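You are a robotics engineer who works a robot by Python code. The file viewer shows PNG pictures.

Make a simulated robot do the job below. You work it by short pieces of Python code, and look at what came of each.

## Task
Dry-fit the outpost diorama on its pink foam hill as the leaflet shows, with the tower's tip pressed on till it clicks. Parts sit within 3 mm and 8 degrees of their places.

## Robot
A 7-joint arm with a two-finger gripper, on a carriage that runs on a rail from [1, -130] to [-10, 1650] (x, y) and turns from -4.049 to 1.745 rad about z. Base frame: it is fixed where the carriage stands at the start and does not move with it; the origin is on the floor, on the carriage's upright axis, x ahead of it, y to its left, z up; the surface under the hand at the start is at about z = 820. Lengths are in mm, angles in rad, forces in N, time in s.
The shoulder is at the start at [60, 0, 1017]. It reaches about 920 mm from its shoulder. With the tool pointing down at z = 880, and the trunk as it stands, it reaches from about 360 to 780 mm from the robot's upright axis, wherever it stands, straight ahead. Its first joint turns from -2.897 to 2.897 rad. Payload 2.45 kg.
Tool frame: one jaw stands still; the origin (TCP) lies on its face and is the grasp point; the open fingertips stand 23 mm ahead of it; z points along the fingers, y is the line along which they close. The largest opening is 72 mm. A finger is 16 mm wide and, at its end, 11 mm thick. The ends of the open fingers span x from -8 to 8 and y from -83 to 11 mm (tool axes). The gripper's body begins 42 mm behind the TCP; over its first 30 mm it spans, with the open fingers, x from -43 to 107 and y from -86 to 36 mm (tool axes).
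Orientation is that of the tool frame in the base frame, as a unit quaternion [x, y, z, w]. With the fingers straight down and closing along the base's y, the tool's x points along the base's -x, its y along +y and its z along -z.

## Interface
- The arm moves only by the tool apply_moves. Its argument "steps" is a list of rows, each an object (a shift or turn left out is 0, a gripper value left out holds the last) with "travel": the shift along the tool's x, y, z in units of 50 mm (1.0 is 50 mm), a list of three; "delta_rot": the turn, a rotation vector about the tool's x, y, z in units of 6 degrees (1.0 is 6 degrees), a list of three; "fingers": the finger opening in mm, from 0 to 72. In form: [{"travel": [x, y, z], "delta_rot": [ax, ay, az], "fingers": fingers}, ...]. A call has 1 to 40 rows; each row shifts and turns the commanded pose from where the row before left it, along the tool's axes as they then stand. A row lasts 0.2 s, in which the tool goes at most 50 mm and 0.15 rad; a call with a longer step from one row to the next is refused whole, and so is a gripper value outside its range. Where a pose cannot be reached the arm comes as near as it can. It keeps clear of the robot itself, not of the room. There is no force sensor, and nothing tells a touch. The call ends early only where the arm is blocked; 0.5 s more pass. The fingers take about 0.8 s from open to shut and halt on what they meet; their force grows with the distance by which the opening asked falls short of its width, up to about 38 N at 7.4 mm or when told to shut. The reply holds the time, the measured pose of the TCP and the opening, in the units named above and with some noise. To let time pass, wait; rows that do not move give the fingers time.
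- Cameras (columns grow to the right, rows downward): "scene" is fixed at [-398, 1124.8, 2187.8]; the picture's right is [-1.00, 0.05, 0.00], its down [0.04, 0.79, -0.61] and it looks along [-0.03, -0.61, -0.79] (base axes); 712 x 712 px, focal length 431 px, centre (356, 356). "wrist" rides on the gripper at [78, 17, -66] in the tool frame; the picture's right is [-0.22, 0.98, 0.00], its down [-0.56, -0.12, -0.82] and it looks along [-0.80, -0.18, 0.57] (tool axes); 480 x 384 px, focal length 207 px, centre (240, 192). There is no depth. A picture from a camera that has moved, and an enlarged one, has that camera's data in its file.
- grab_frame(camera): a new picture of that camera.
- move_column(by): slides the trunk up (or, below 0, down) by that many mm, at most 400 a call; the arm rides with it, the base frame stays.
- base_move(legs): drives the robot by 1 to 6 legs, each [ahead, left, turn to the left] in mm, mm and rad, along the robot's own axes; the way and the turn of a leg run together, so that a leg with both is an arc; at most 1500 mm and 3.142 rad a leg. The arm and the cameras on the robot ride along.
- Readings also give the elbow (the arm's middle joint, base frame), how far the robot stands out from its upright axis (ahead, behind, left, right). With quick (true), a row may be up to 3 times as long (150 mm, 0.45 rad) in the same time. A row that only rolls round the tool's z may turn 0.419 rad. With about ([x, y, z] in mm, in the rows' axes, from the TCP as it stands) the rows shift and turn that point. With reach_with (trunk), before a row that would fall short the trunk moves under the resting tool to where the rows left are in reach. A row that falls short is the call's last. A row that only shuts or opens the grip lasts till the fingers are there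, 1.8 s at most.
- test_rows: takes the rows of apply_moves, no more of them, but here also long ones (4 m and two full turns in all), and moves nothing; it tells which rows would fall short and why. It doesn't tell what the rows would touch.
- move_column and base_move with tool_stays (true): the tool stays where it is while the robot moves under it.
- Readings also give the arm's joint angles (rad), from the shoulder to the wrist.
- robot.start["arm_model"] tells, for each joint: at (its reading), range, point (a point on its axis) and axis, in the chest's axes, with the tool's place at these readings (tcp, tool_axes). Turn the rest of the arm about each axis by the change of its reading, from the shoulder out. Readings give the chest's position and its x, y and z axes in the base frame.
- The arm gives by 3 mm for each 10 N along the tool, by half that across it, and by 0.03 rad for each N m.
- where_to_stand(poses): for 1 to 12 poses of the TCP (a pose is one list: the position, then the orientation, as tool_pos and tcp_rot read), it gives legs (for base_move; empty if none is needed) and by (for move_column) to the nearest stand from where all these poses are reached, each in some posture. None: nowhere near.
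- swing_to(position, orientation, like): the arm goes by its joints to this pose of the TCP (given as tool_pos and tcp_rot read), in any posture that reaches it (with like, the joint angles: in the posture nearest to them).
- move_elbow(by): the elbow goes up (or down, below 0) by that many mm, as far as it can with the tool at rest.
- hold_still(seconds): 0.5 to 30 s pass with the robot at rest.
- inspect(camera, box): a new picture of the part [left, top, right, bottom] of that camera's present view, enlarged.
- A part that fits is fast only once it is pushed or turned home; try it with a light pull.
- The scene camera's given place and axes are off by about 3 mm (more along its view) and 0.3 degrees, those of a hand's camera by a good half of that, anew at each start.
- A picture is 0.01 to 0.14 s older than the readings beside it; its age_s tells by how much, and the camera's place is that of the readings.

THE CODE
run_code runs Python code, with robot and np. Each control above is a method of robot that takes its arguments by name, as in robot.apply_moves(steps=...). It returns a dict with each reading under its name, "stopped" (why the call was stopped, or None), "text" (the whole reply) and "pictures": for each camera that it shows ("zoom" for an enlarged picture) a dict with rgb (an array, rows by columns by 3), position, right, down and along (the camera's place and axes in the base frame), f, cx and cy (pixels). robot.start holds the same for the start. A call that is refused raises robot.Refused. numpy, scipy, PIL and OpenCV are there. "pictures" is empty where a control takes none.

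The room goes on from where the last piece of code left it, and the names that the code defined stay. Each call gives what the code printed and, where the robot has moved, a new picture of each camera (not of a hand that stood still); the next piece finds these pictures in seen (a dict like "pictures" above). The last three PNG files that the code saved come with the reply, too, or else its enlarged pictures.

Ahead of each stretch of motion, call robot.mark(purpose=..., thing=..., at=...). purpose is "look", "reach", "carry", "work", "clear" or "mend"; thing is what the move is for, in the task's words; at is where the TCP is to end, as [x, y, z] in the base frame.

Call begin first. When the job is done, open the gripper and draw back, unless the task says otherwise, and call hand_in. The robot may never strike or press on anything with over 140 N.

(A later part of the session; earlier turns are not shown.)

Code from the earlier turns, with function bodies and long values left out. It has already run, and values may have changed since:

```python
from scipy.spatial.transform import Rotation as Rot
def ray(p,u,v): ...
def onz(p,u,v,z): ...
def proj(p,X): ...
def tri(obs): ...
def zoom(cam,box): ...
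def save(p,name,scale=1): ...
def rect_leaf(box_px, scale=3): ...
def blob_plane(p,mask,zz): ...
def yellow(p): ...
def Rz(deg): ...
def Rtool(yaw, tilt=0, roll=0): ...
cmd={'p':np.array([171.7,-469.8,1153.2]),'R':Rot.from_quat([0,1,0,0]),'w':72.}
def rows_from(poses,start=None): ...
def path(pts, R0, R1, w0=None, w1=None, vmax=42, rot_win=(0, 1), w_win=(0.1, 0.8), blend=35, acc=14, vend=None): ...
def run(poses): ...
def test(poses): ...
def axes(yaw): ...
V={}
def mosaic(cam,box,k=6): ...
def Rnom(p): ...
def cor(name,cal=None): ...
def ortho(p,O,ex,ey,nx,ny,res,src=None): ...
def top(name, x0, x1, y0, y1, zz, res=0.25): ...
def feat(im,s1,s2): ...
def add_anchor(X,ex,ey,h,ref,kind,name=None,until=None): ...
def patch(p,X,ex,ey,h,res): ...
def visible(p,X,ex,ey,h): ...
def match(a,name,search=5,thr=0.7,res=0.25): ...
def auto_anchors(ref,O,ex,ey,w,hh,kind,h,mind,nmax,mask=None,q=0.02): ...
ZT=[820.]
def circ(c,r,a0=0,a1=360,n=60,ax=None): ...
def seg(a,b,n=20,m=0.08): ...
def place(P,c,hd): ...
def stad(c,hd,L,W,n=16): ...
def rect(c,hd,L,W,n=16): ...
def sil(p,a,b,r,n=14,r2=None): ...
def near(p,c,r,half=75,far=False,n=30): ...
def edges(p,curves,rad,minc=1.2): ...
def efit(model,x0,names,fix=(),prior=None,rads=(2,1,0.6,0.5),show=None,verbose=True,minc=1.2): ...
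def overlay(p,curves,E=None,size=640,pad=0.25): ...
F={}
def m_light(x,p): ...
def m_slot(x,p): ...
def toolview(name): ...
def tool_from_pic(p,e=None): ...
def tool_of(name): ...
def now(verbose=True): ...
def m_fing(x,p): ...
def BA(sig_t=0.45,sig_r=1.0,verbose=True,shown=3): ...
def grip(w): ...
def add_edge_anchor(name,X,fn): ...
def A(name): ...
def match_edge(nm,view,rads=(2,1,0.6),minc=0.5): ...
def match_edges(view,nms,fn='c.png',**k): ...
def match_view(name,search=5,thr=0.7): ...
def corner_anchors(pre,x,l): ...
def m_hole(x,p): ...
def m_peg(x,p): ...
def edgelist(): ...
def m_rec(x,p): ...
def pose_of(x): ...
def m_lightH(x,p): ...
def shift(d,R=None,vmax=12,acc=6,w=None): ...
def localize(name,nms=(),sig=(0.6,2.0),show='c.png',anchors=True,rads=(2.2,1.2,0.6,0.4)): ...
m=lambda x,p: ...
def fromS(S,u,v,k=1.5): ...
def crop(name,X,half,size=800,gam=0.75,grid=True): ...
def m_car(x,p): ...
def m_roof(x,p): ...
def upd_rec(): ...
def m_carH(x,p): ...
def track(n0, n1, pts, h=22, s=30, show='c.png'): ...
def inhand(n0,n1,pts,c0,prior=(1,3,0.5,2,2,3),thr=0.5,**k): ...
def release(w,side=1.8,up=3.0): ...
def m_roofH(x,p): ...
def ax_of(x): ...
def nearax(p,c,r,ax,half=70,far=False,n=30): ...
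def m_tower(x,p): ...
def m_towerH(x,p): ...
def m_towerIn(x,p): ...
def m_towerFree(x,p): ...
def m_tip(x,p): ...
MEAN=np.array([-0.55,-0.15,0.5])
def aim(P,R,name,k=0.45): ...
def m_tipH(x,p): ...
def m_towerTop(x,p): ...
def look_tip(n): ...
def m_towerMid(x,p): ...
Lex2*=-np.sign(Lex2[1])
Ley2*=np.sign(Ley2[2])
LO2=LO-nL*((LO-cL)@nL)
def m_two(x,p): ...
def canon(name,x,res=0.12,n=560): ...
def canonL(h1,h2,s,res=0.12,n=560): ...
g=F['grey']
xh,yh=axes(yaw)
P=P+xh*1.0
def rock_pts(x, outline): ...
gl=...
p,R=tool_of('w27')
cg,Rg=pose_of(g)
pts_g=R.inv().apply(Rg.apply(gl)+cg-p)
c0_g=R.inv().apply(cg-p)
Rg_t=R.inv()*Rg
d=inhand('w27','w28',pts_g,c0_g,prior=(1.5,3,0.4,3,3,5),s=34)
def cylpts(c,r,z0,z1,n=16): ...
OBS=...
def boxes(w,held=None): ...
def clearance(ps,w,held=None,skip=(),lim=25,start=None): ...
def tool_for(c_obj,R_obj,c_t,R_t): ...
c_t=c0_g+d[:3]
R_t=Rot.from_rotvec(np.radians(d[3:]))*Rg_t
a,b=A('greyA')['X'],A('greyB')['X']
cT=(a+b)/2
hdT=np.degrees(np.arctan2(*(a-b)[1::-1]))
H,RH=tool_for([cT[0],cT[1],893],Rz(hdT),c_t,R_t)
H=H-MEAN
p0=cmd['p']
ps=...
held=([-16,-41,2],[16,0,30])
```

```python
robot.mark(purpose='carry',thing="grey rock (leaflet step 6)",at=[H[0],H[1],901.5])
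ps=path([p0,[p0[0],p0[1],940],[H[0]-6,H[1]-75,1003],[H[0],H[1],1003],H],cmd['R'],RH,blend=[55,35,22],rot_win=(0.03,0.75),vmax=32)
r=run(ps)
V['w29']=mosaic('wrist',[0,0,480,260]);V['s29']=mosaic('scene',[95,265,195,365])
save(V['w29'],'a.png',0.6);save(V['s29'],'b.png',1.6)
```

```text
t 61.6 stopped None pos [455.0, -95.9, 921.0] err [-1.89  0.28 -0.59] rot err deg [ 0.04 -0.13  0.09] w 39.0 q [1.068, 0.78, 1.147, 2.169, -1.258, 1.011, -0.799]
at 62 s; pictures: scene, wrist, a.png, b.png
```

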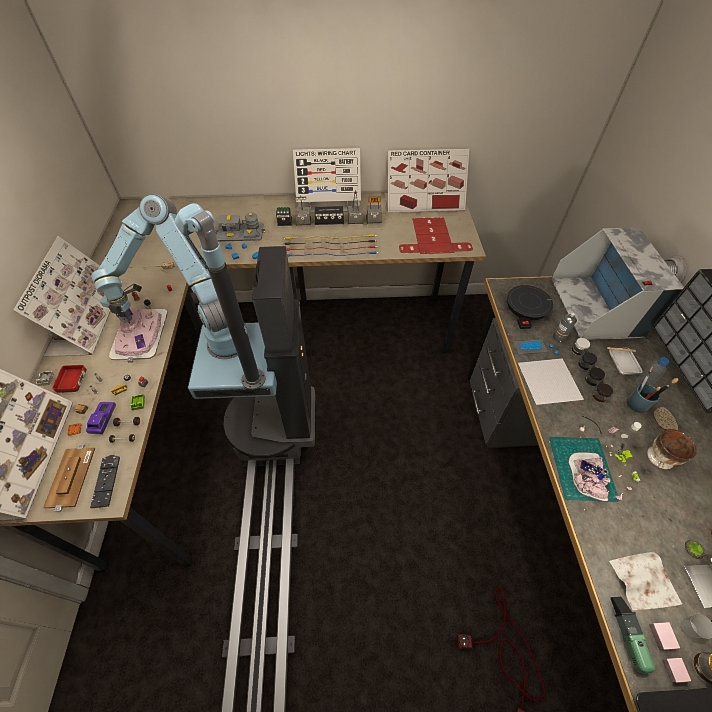

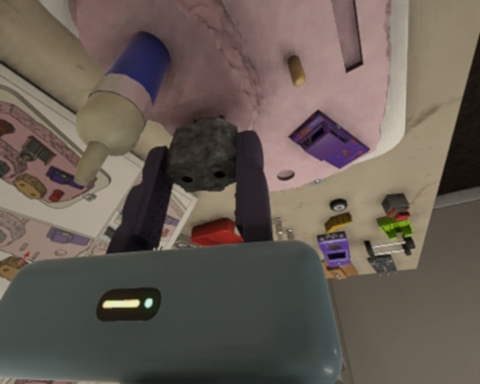

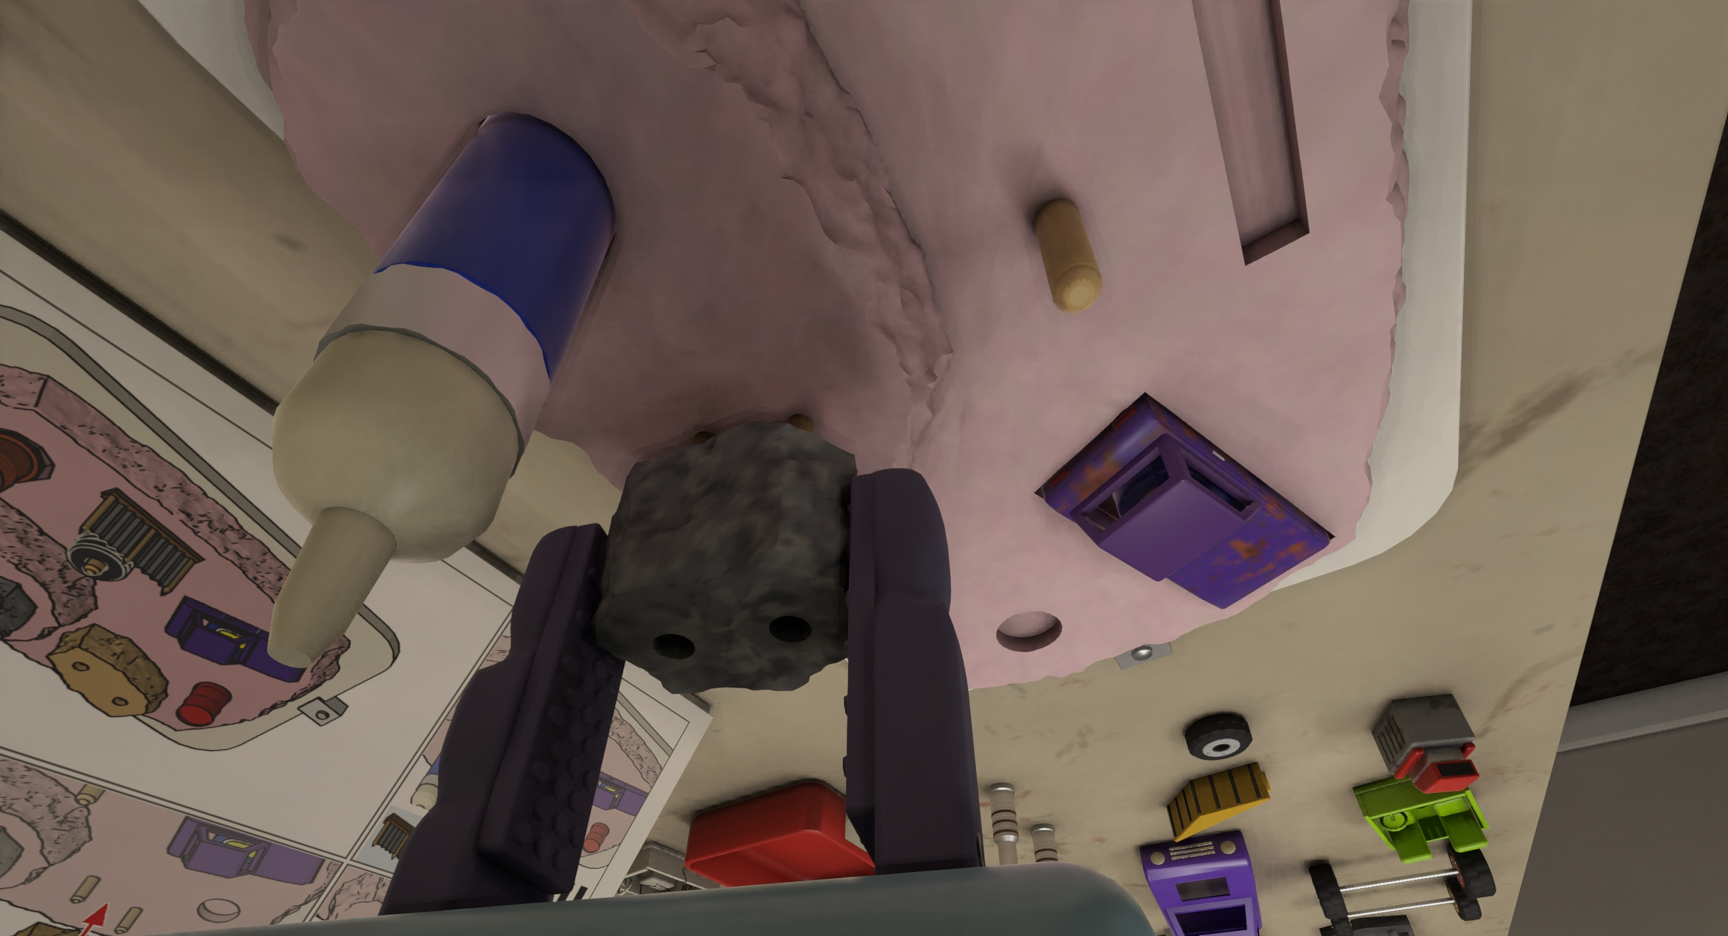

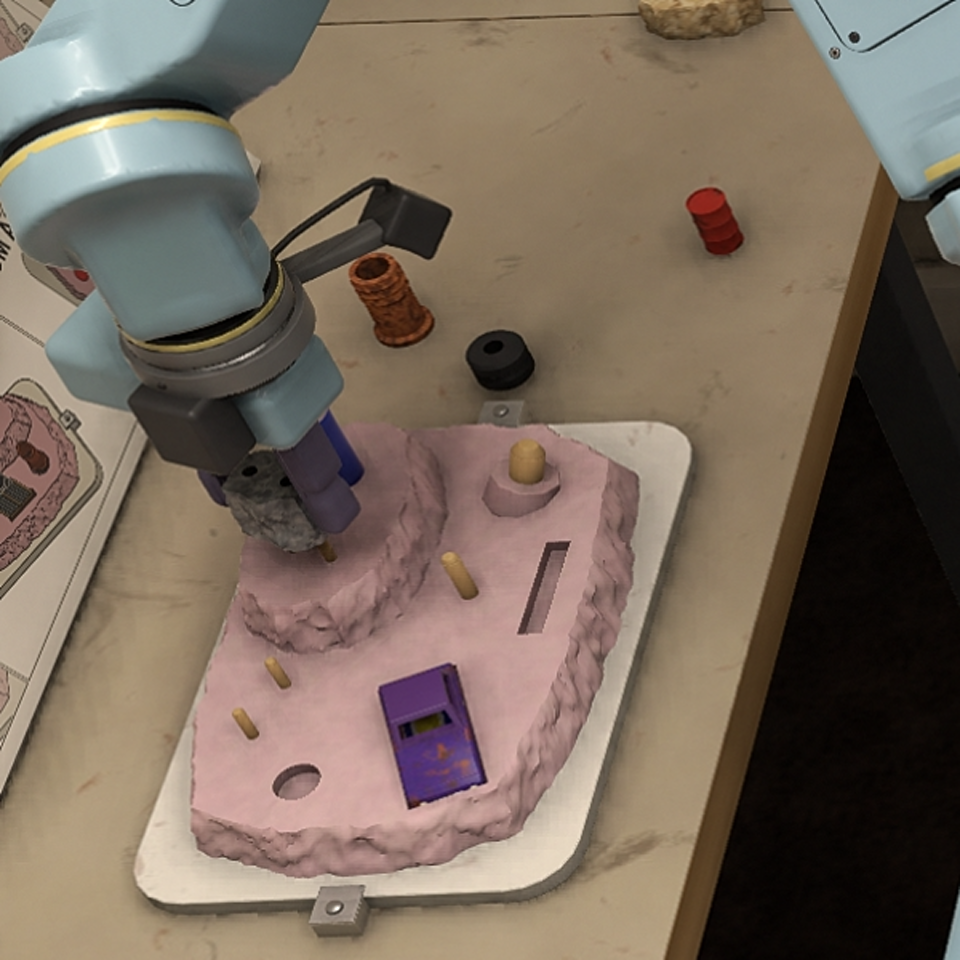

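```python
EG=['slot0','slot1','tpeg','bhole']
localize('w29',EG,show=None)
d2=inhand('w27','w29',pts_g,c0_g,prior=(1.5,3,0.6,3,3,5),s=34)
c_t=c0_g+d2[:3];R_t=Rot.from_rotvec(np.radians(d2[3:]))*Rg_t
def rock_now(n,key,c_t,R_t,scene=True,show='a.png'):
    p,R=tool_of('w'+n);c=p+R.apply(c_t);Q=R*R_t;e=Q.as_euler('ZYX',degrees=True);zax=Q.apply([0,0,1])
    print('by hand: foot',c,'hd %.2f'%e[0],'lean',zax[:2]*57.3)
    x0=dict(F[key],x=c[0],y=c[1],z=c[2],hd=e[0],rx=-zax[1]*57.3,ry=zax[0]*57.3)
    if scene: efit(m_two,x0,['w'+n,'s'+n],fix=['s','h','r','rx','ry'],rads=(0.7,0.5,0.35),show=show,minc=0.5)
    return c,e[0]
c,hd=rock_now('29','grey',c_t,R_t);print('target',cT,hdT)
for nm in['greyA','greyB']:
    efit(lambda x,p:[near(p,np.array([x['x'],x['y'],872.1]),2.4,60,n=12)],dict(x=A(nm)['X'][0],y=A(nm)['X'][1]),['w29']+(['s29'] if nm=='greyB' else []),rads=(0.5,0.3),minc=0.4);print(A(nm)['X'])
```

```text
w29 n 25 e [ 0.   -1.37  0.01  0.46  0.78 -0.59] med 0.13 tool [454.82 -96.31 922.26] off [-2.07 -0.13  0.67] rot off [-0.06 -0.1   0.18]
ncc [0.9  0.73 0.48 0.77 0.86 0.74 0.47 0.94 0.46 0.63 0.52 0.84 0.83] shift/turn [ 0.2   2.27 -0.25 -0.69  0.24  0.34] sd [0.22 0.14 0.17 0.21 0.22 0.15] res [ -1.03  -0.64  -0.82   1.68   0.79  -0.89   1.26   0.45   0.66  -0.47  -0.31   0.1  -18.39 -29.57  -1.31   6.3    1.49  -0.2   -0.19  -0.  ]
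by hand: foot [ 472.79 -102.12  893.13] hd -19.40 lean [ 0.17 -0.09]
x=472.70(0.10) y=-102.24(0.10) z=893.34(0.10) hd=-18.52(0.43) | n 142 med 0.67
target [ 474.31 -102.33  872.11] -19.596541296221194
x=482.68(0.15) y=-105.45(0.11) | n 14 med 0.17
[ 482.8  -105.36  872.02]
x=465.86(0.09) y=-99.35(0.08) | n 26 med 0.09
[465.82 -99.31 872.21]
at 62 s; pictures: a.png
```

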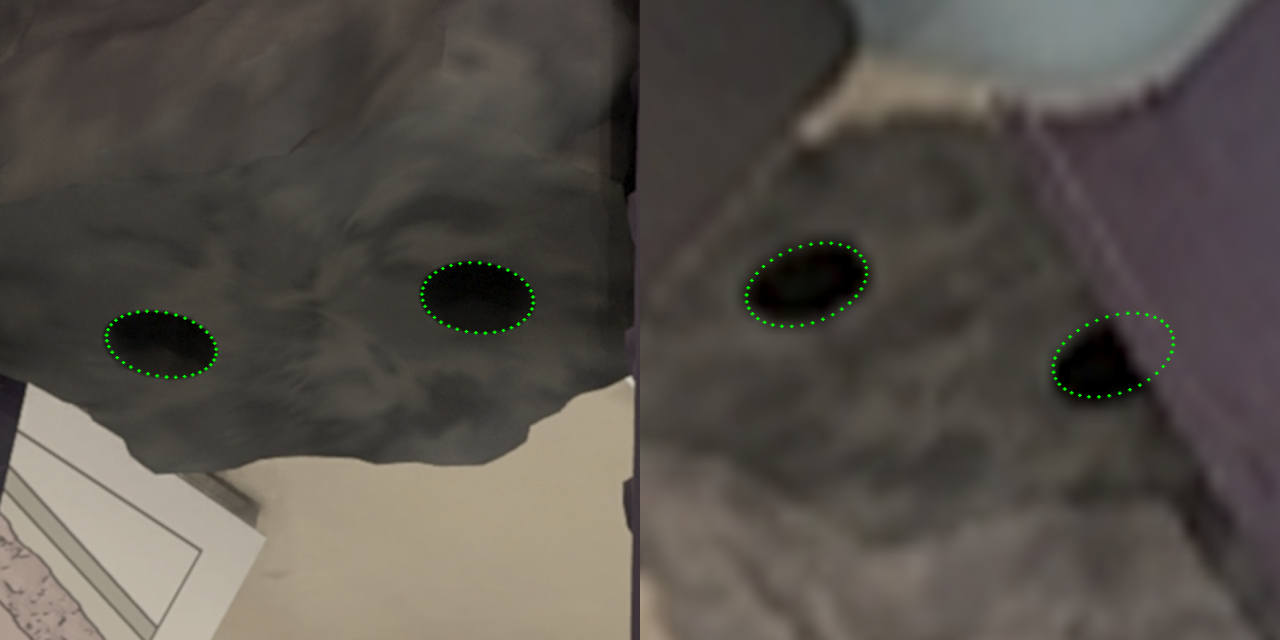

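```python
def nudge(dxy,dz,dyaw=0,about=(0,0,0),n=3,lead=2.0):
    # lateral correction first, descent throughout
    p0,R0=cmd['p'].copy(),cmd['R'];c=p0+R0.apply(about);ps=[]
    for k in range(1,n+1):
        u=k/n;f=min(1,u*lead);R=Rz(dyaw*f)*R0;uz=0.35*u+0.65*(3*u*u-2*u**3)
        ps.append((c+np.r_[np.array(dxy)*f,dz*uz]-R.apply(about),R))
    return run(ps)
nudge([1.3,-0.15],-5.3,-0.7,about=c_t)
V['w30']=mosaic('wrist',[0,0,420,230]);V['s30']=mosaic('scene',[95,265,195,365])
localize('w30',EG,show=None);c,hd=rock_now('30','grey',c_t,R_t)
```

```text
t 62.4 stopped None pos [458.3, -96.6, 915.8] err [ 0.04 -0.49 -0.49] rot err deg [-0.02 -0.03 -0.03] w 39.0 q [1.054, 0.789, 1.129, 2.166, -1.267, 1.0, -0.773]
w30 n 18 e [ 0.33  0.24  0.13  0.64 -0.93 -0.71] med 0.23 tool [457.13 -95.91 916.6 ] off [-1.13  0.21  0.31] rot off [-0.04 -0.11  0.06]
by hand: foot [ 475.02 -101.96  887.47] hd -20.22 lean [ 0.16 -0.11]
x=474.93(0.10) y=-102.08(0.09) z=887.69(0.10) hd=-19.46(0.42) | n 146 med 0.78
at 62 s; pictures: scene, wrist, a.png
```

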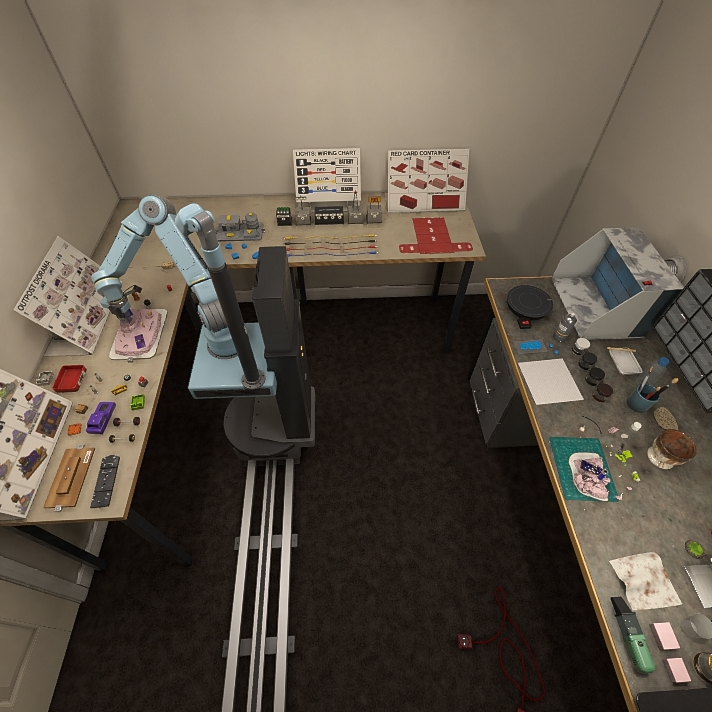

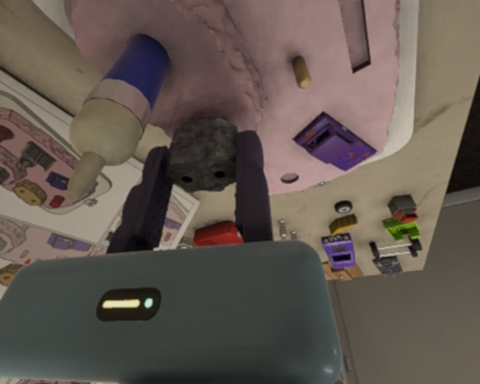

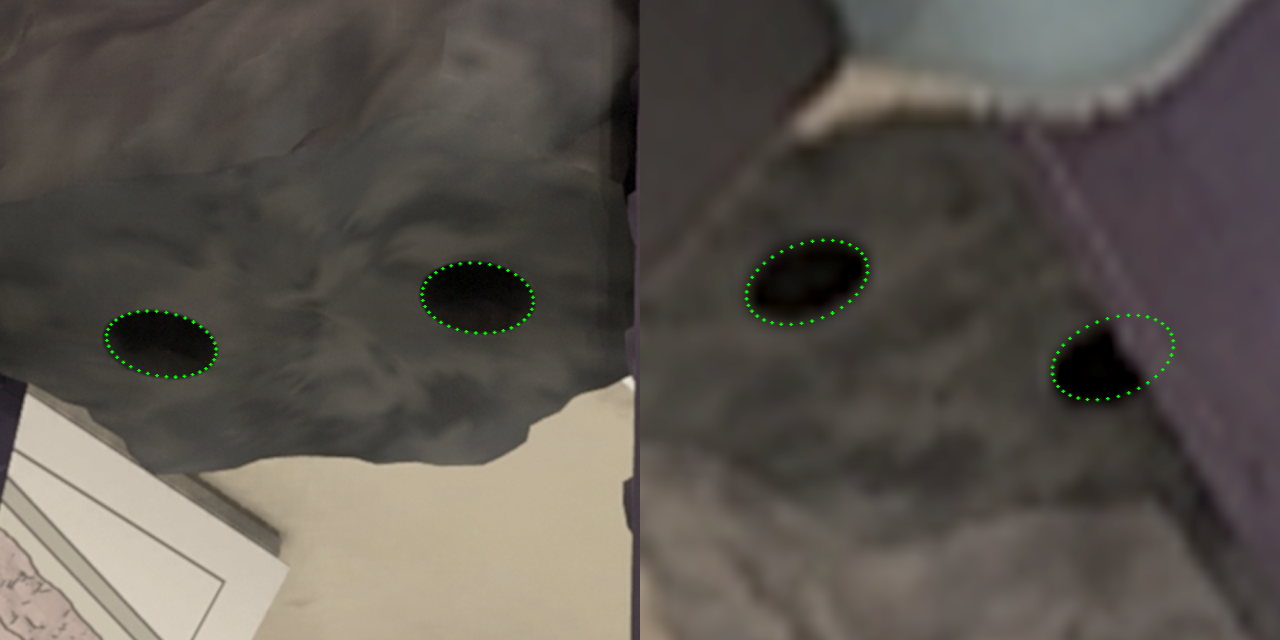

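```python
nudge([-0.55,-0.3],-4.5,0,about=c_t,lead=3)
V['w31']=mosaic('wrist',[0,0,420,230]);V['s31']=mosaic('scene',[95,265,195,365])
localize('w31',EG,show=None);c,hd=rock_now('31','grey',c_t,R_t)
d3=inhand('w30','w31',pts_g,c0_g,prior=(1.5,3,2,3,3,5),s=20)
```

```text
t 63.3 stopped None pos [457.8, -96.2, 911.2] err [ 0.09  0.21 -0.59] rot err deg [-0.03 -0.03  0.13] w 39.0 q [1.049, 0.796, 1.117, 2.169, -1.276, 0.993, -0.764]
w31 n 16 e [-0.18 -0.19  0.91  0.61 -0.1  -2.02] med 0.32 tool [456.65 -96.65 911.72] off [-1.07 -0.24 -0.08] rot off [-0.04 -0.01  0.03]
by hand: foot [ 474.48 -102.72  882.55] hd -20.25 lean [ 0.26 -0.11]
x=474.51(0.11) y=-102.68(0.09) z=882.60(0.10) hd=-19.37(0.48) | n 146 med 0.70
ncc [0.85 0.83 0.85 0.76 0.97 0.88 0.85 0.88 0.86 0.74 0.93 0.89 0.86] shift/turn [-0.06 -0.01  0.11  0.01  0.12 -0.01] sd [0.09 0.07 0.11 0.12 0.13 0.13] res [ -0.34   1.03   0.46   0.24  -0.51   0.57  26.43 -19.01   0.38  -0.73   0.18  -0.15   0.66  -1.07  -1.05   0.2    0.02   0.15   0.59  -0.21  -0.32  -0.22
   0.19   0.13  -0.57   0.2 ]
at 63 s; pictures: scene, wrist, a.png
```

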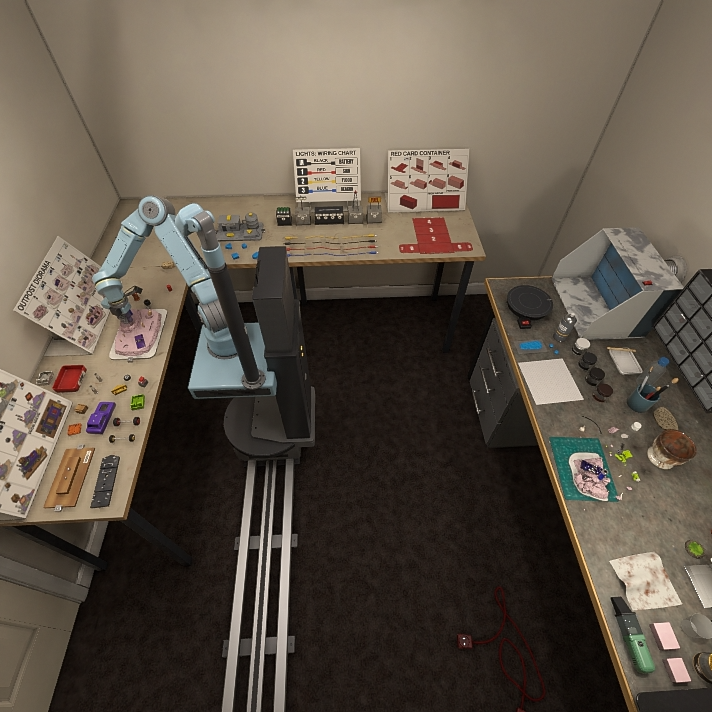

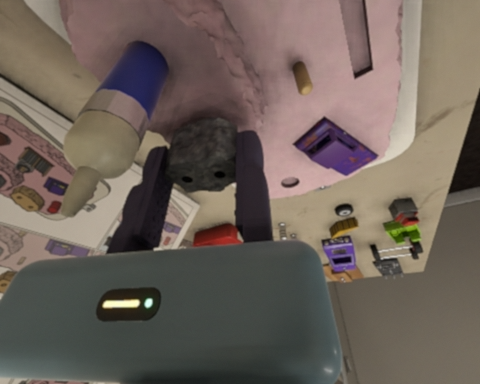

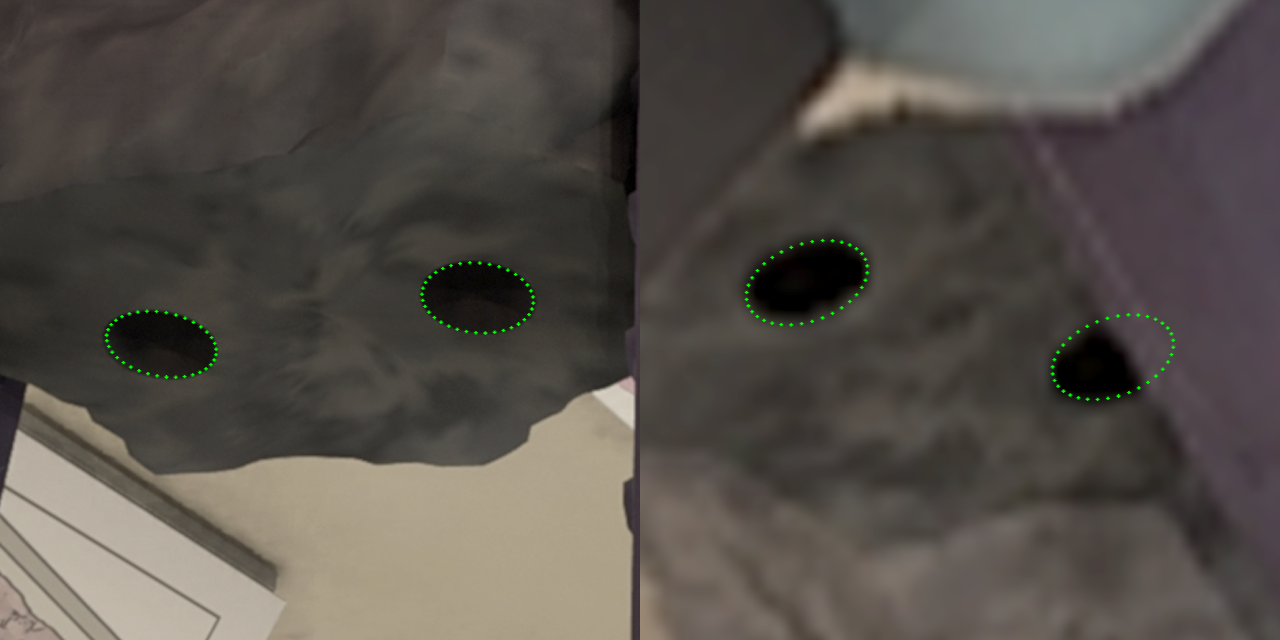

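```python
shift([-0.15,0.3,-11.3],vmax=4.5,acc=3)
robot.mark(purpose='clear',thing="grey rock (leaflet step 6)",at=(cmd['p']+[-2,1,10]).tolist())
y=cmd['R'].apply([0,1,0]);P=cmd['p'].copy();R=cmd['R']
r=run([(P+[0,0,0.3],R,47),(P+y*1.2+[0,0,0.6],R,47),(P+y*2.6+[0,0,2],R,47),(P+y*3+[0,0,9],R,47),(P+y*3+[0,0,18],R,47)])
V['w32']=mosaic('wrist',[0,0,480,260]);V['s32']=mosaic('scene',[95,265,195,365])
localize('w32',EG,show=None)
x=efit(m_two,dict(F['grey'],x=cT[0],y=cT[1],z=872.1,hd=hdT),['w32','s32'],fix=['s','h','r'],rads=(1,0.7,0.5,0.35),show='a.png',minc=0.5)
```

```text
t 64.3 stopped None pos [458.2, -96.1, 900.8] err [0.64 0.01 0.31] rot err deg [-0.03 -0.03  0.13] w 39.0 q [1.04, 0.82, 1.107, 2.176, -1.316, 0.983, -0.728]
t 65.9 stopped None pos [453.3, -95.1, 919.2] err [-1.45 -0.02  0.72] rot err deg [-0.05 -0.19  0.12] w 47.3 q [1.068, 0.784, 1.143, 2.18, -1.269, 1.002, -0.766]
w32 n 27 e [-0.08  0.93 -0.01  1.    0.62  1.68] med 0.22 tool [452.7  -95.34 919.08] off [-2.05 -0.26  0.6 ] rot off [-0.06 -0.16  0.04]
x=474.83(0.11) y=-102.48(0.09) z=872.16(0.12) hd=-19.83(0.51) | n 148 med 0.76
at 66 s; pictures: scene, wrist, a.png
```

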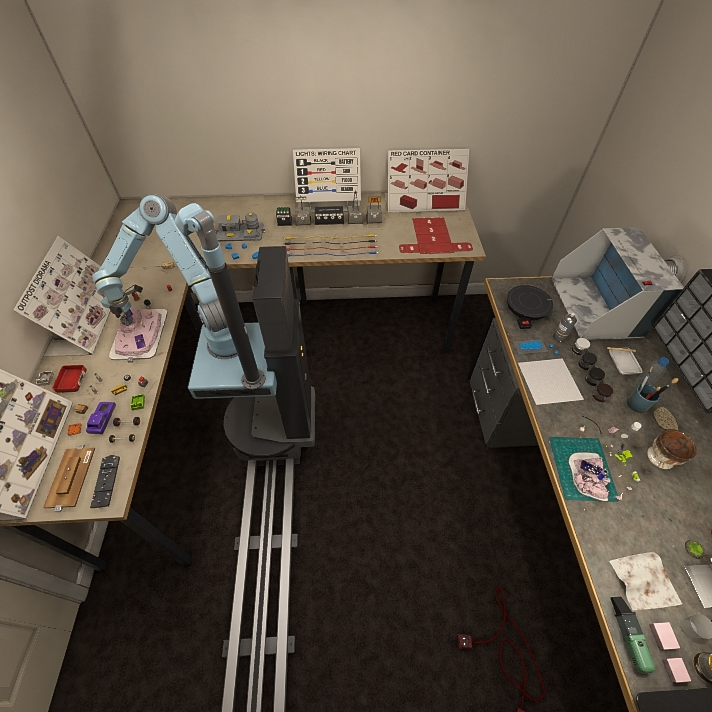

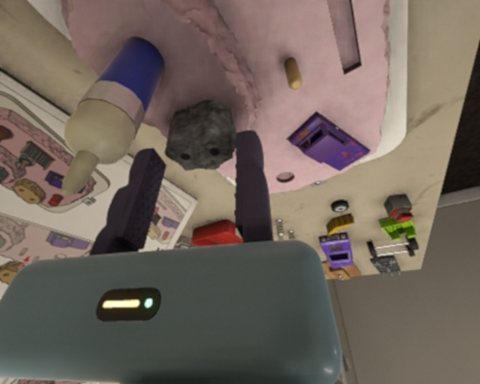

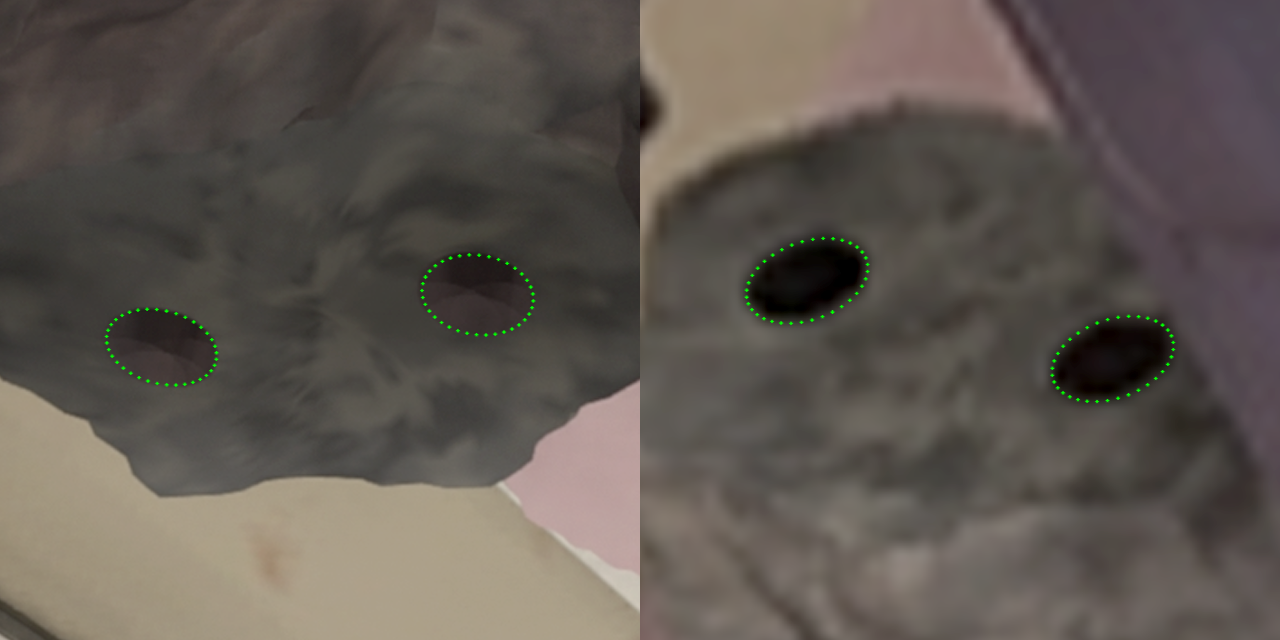

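```python
OBS['grey']=place(np.array([[a,b,h] for a in np.arange(-19,22,4) for b in np.arange(-16,17,4) for h in(9,18,27)]),[474.5,-102.4,872],-19.6)
F['tan']=efit(m_two,dict(F['tan'],z=ZT[0]),['s0','w8','w9','w26'],fix=['z'],rads=(0.7,0.5,0.4))
g=F['tan'];yaw=g['hd']+180;xh,yh=axes(yaw)
H=np.array([g['x'],g['y'],876])+yh*19.5
robot.mark(purpose='reach',thing="tan rock (leaflet step 7)",at=[H[0],H[1],849])
p0=cmd['p']
ps=path([p0,[p0[0],p0[1],1002],[p0[0]-15,p0[1]-110,1002],[H[0],H[1],935],H],cmd['R'],Rtool(yaw),blend=[24,40,40],rot_win=(0.15,0.9),vmax=38,w1=45,w_win=(0.3,1))
clearance(ps,47);test(ps);r=run(ps)
V['w33']=mosaic('wrist',[0,0,480,260]);save(V['w33'],'a.png',0.6)
localize('w33')
F['tan']=efit(m_two,dict(F['tan'],z=ZT[0]),['s0','w8','w9','w26','w33'],fix=['z'],rads=(0.7,0.5,0.4));g=F['tan']
save((255*(np.hstack([canon('w33',dict(g,h=h)) for h in(g['h'],0)]+[canon('s0',dict(g,h=0))])/255.)**.6).astype(np.uint8),'b.png')
```

```text
x=410.80(0.04) y=-502.72(0.03) hd=8.41(0.09) s=28.04(0.05) h=18.82(0.05) r=3.00(0.02) | n 294 med 0.45
{('tower', 'body'): 22.1, ('grey', 'fix'): 1.9, ('grey', 'mov'): 5.0}
every row is in reach
t 69.7 stopped None pos [408.7, -483.3, 874.5] err [ 0.75  0.13 -1.5 ] rot err deg [ 0.   -0.    0.08] w 44.6 q [1.41, 1.038, 0.845, 1.464, -1.182, 1.211, -0.841]
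w33 n 36 e [ 0.71  0.1  -0.25 -1.36 -0.29 -0.31] med 0.23 tool [ 407.47 -482.88  875.45] off [-0.48  0.54 -0.55] rot off [-0.01  0.08  0.02]
x=410.86(0.03) y=-502.78(0.03) hd=8.42(0.10) s=27.99(0.05) h=18.89(0.03) r=3.00(0.02) | n 366 med 0.50
at 70 s; pictures: scene, wrist, a.png, b.png
```

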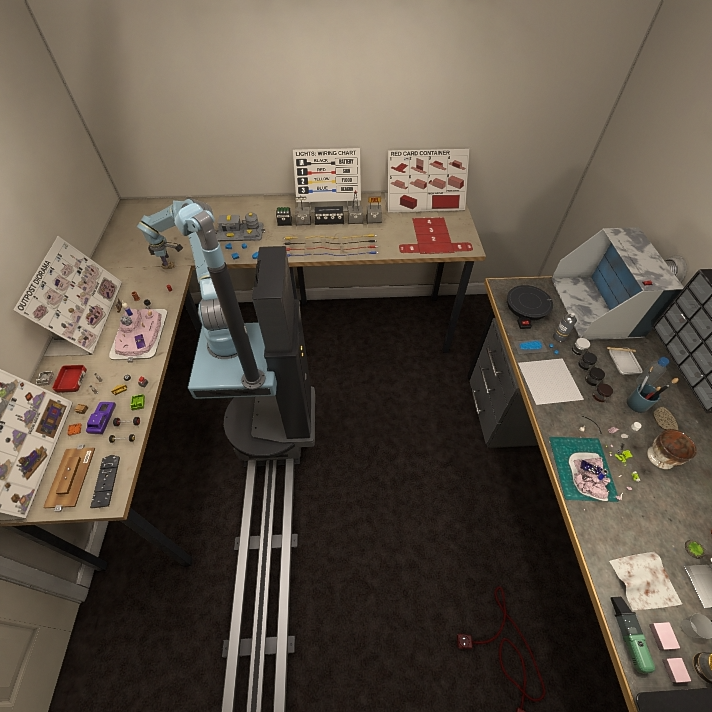

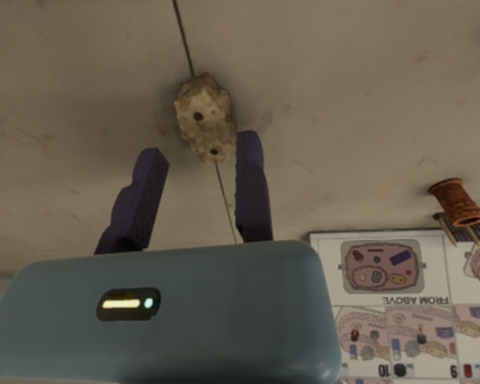

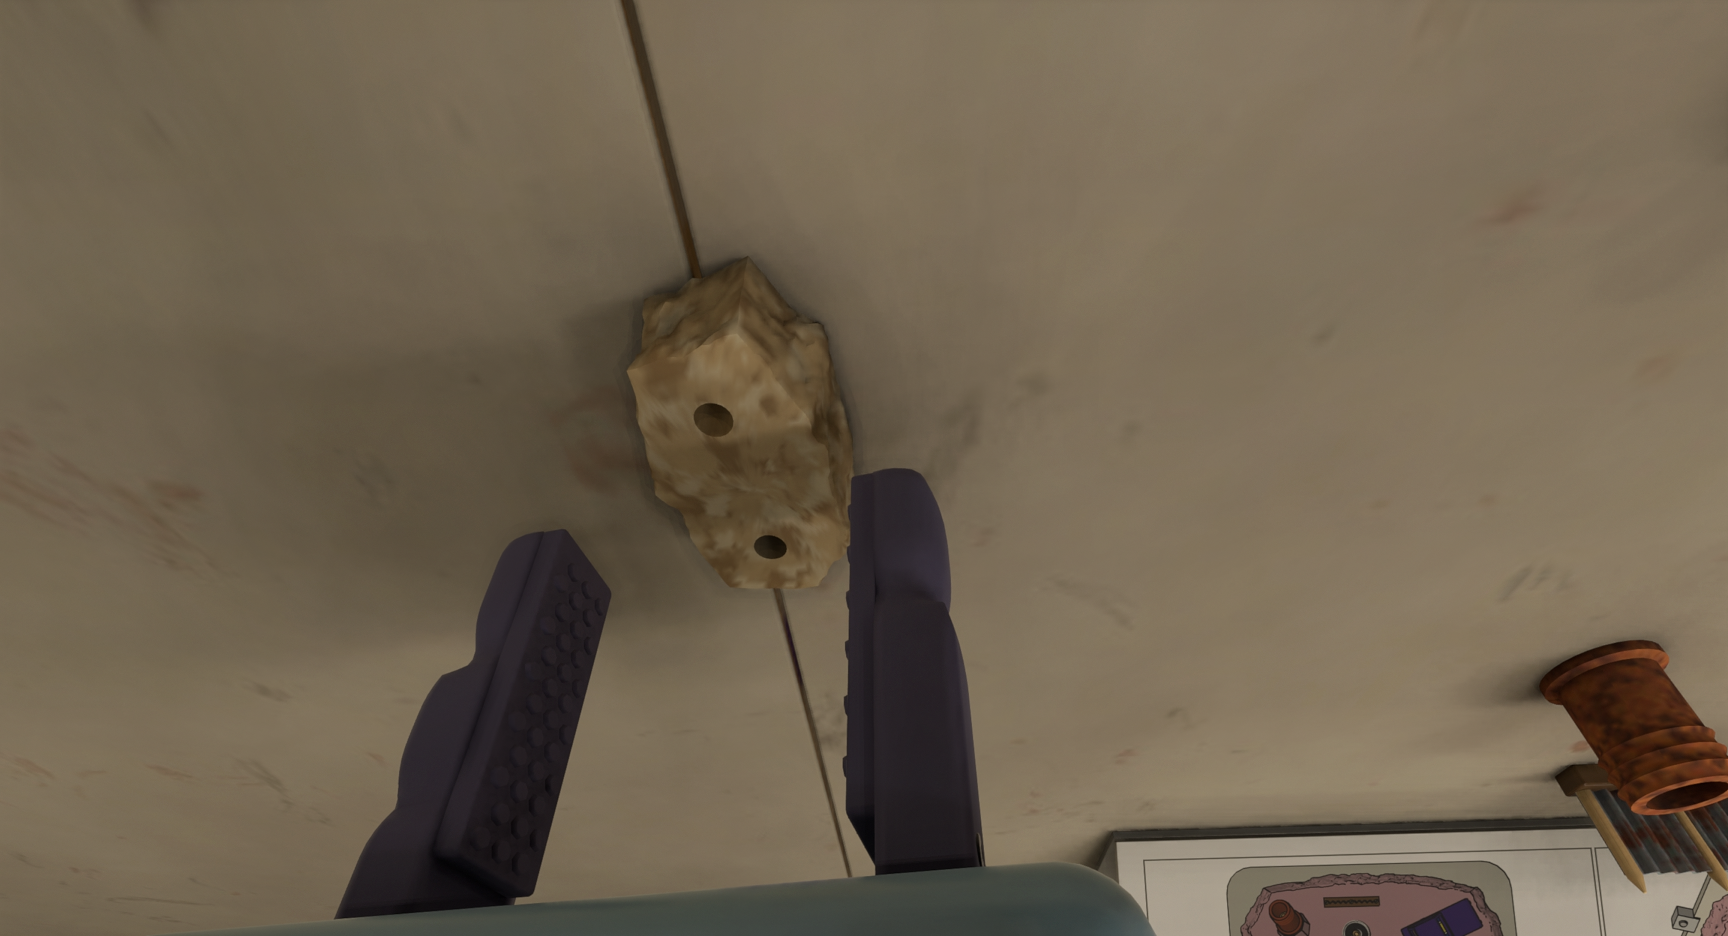

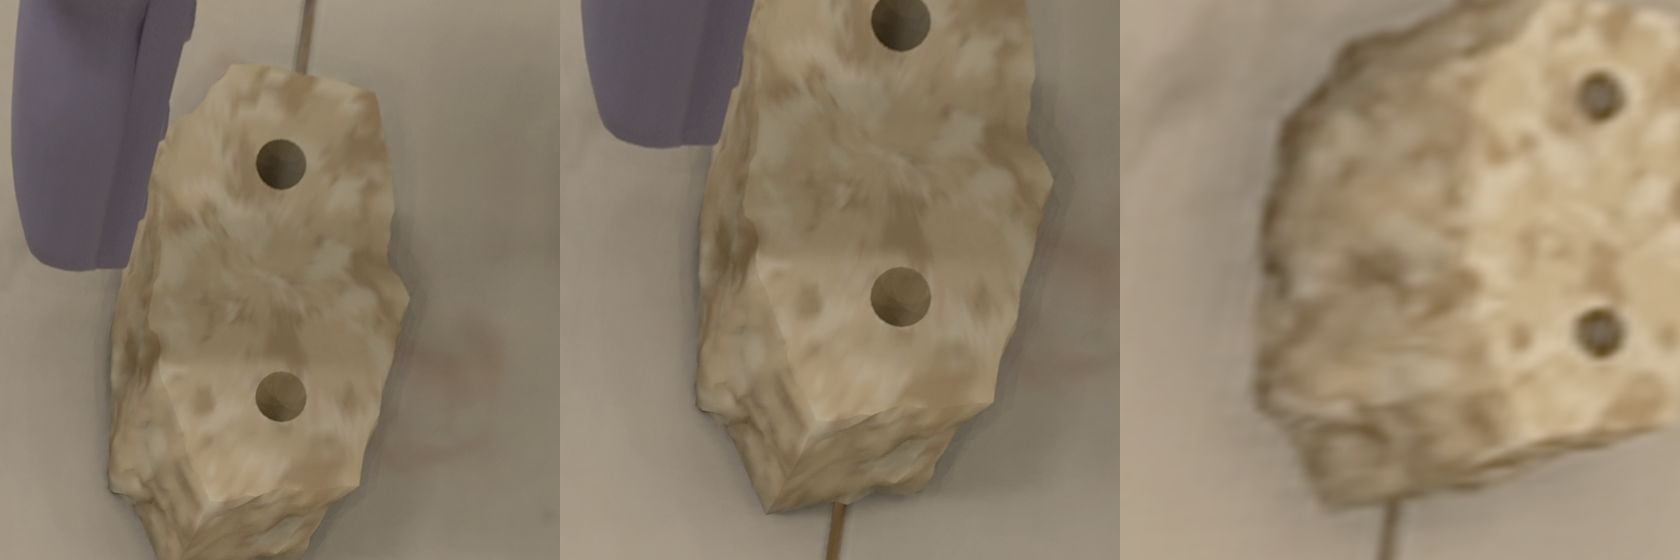

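```python
yaw=g['hd']+180;xh,yh=axes(yaw)
G=np.array([g['x'],g['y'],ZT[0]+4.5+23])+yh*18.6+xh*1.5
P,R=aim(G,Rtool(yaw),'w33',k=0.5)
r=run(path([cmd['p'],P+[0,0,18],P],cmd['R'],R,vmax=14,acc=7,blend=5))
V['w34']=mosaic('wrist',[60,0,480,260]);save(V['w34'],'a.png',0.6)
localize('w34')
p,R=tool_of('w34');print(R.inv().apply([g['x'],g['y'],ZT[0]]-p))
x=efit(m_two,g,['w34'],fix=['z','s','h','r'],rads=(0.7,0.5,0.4))
```

```text
t 70.8 stopped None pos [407.3, -483.9, 849.1] err [0.14 0.89 0.36] rot err deg [-0.01  0.08  0.09] w 44.6 q [1.401, 1.075, 0.819, 1.464, -1.192, 1.164, -0.817]
w34 n 26 e [-0.75 -1.14 -1.07 -0.99  0.43 -0.54] med 0.25 tool [ 406.51 -485.15  850.03] off [-0.65 -0.35  1.29] rot off [-0.05  0.15  0.05]
[ -1.74 -18.06  28.82]
x=410.89(0.06) y=-502.84(0.05) hd=8.41(0.20) | n 75 med 0.38
at 71 s; pictures: scene, wrist, a.png
```

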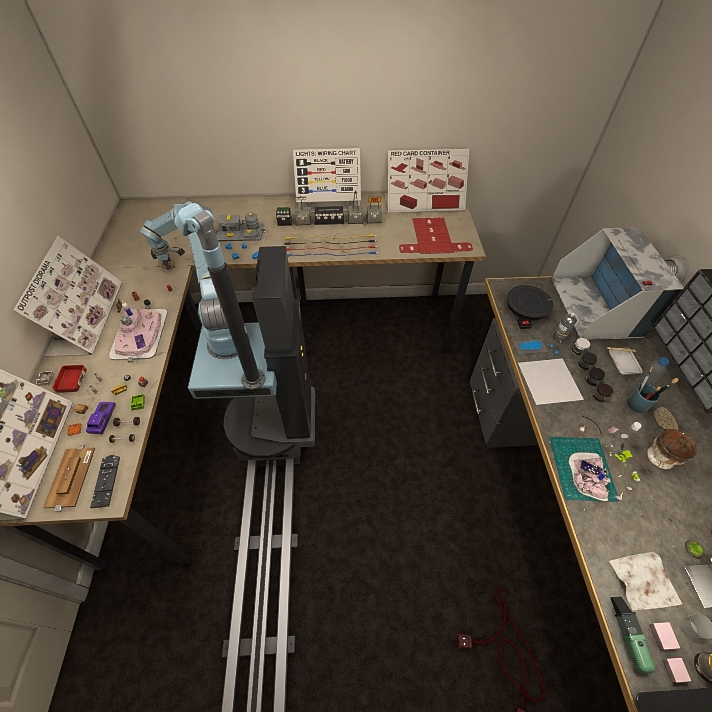

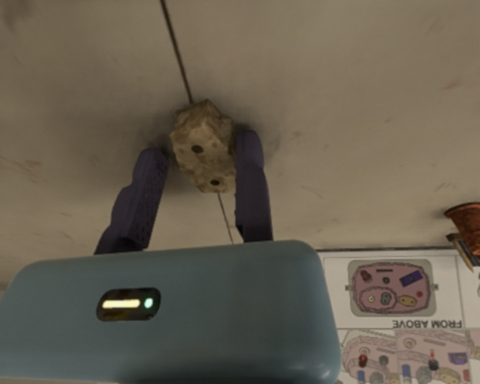

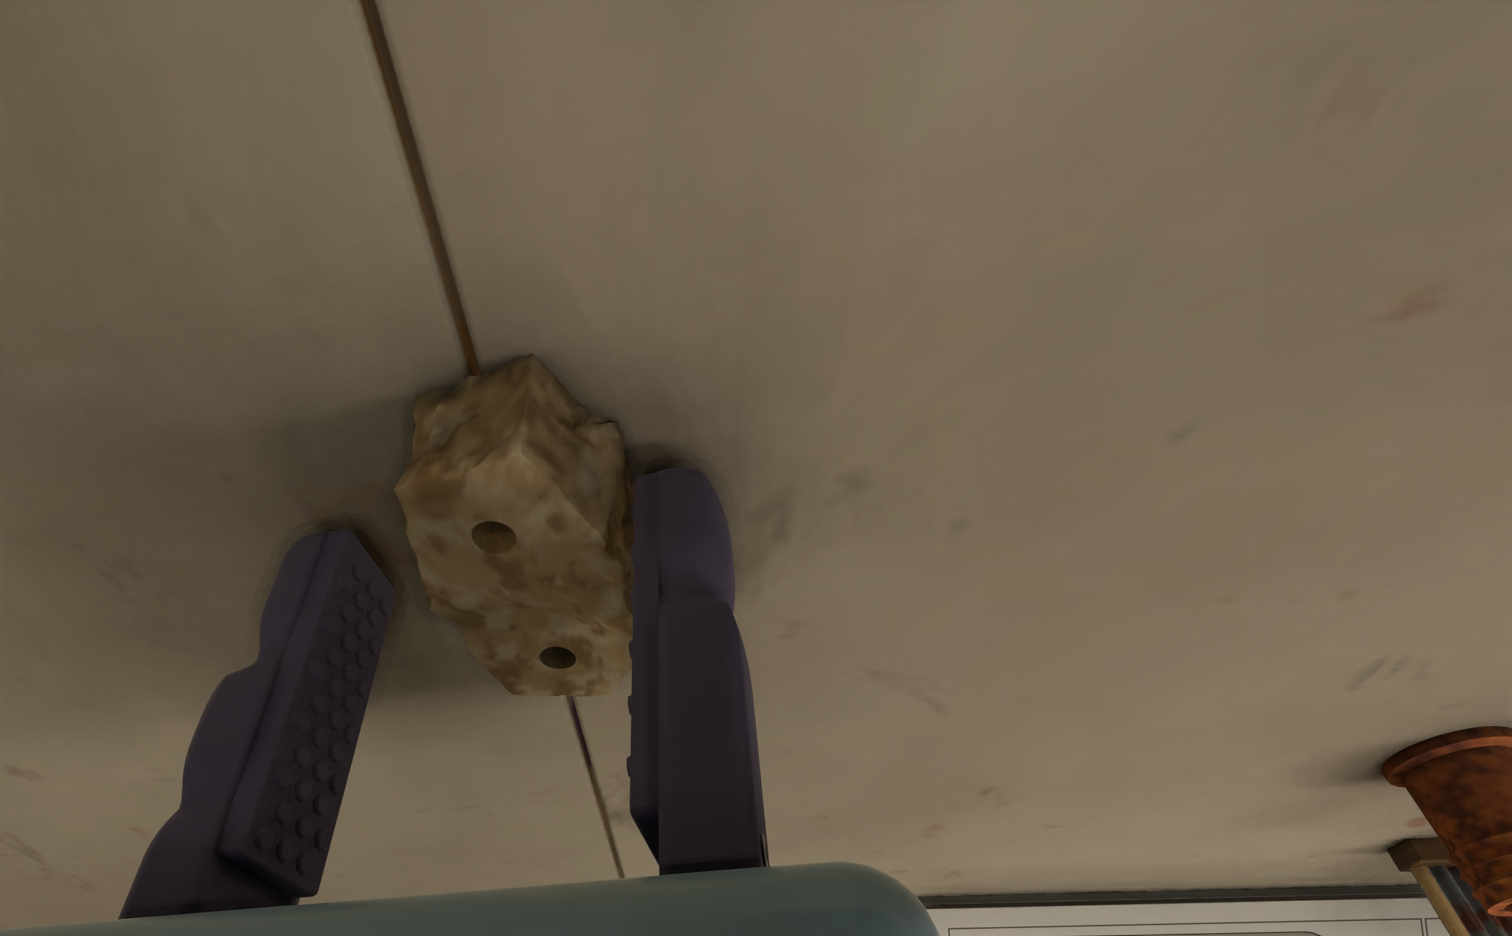

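```python
grip(27.5)
V['w35']=mosaic('wrist',[140,80,270,220])
h=g['h'];tl=[[14,0,h],[-14,0,h],[26,5.8,h],[22.5,-11.5,h],[-26.5,8.6,h],[-25,-9.4,h],[0,0,h],[-28,8.3,0],[-25.5,-9.5,0],[-15.5,17,0],[-20,3,h],[-26,0,10],[-6,-8,h]]
p,R=tool_of('w34');cg,Rg=pose_of(g);pts_g=R.inv().apply(Rg.apply(tl)+cg-p);c0_g=R.inv().apply(cg-p);Rg_t=R.inv()*Rg
d=inhand('w34','w35',pts_g,c0_g,prior=(1.5,3,0.4,3,3,5),s=45)
save(np.hstack([crop(toolview(n),[0,-17,18],38,800)['rgb'] for n in['w34','w35']]),'a.png')
```

```text
grip 30.8 None t 71.9
ncc [0.94 0.63 0.52 0.98 0.85 0.9  0.91 0.95 0.86 0.97 0.72 0.93 0.88] shift/turn [-0.17  2.13  0.03  0.17 -0.1   0.23] sd [0.09 0.06 0.09 0.14 0.1  0.08] res [ 0.01  0.39 -0.71  0.41 25.41 -1.5  -0.39  0.45  0.66 -0.43  0.28 -0.56  0.2   0.24 -0.63  0.23  0.38 -0.07  0.34 -0.19 -1.18  0.91  0.1  -0.17  0.42 -0.1 ]
at 72 s; pictures: scene, wrist, a.png
```

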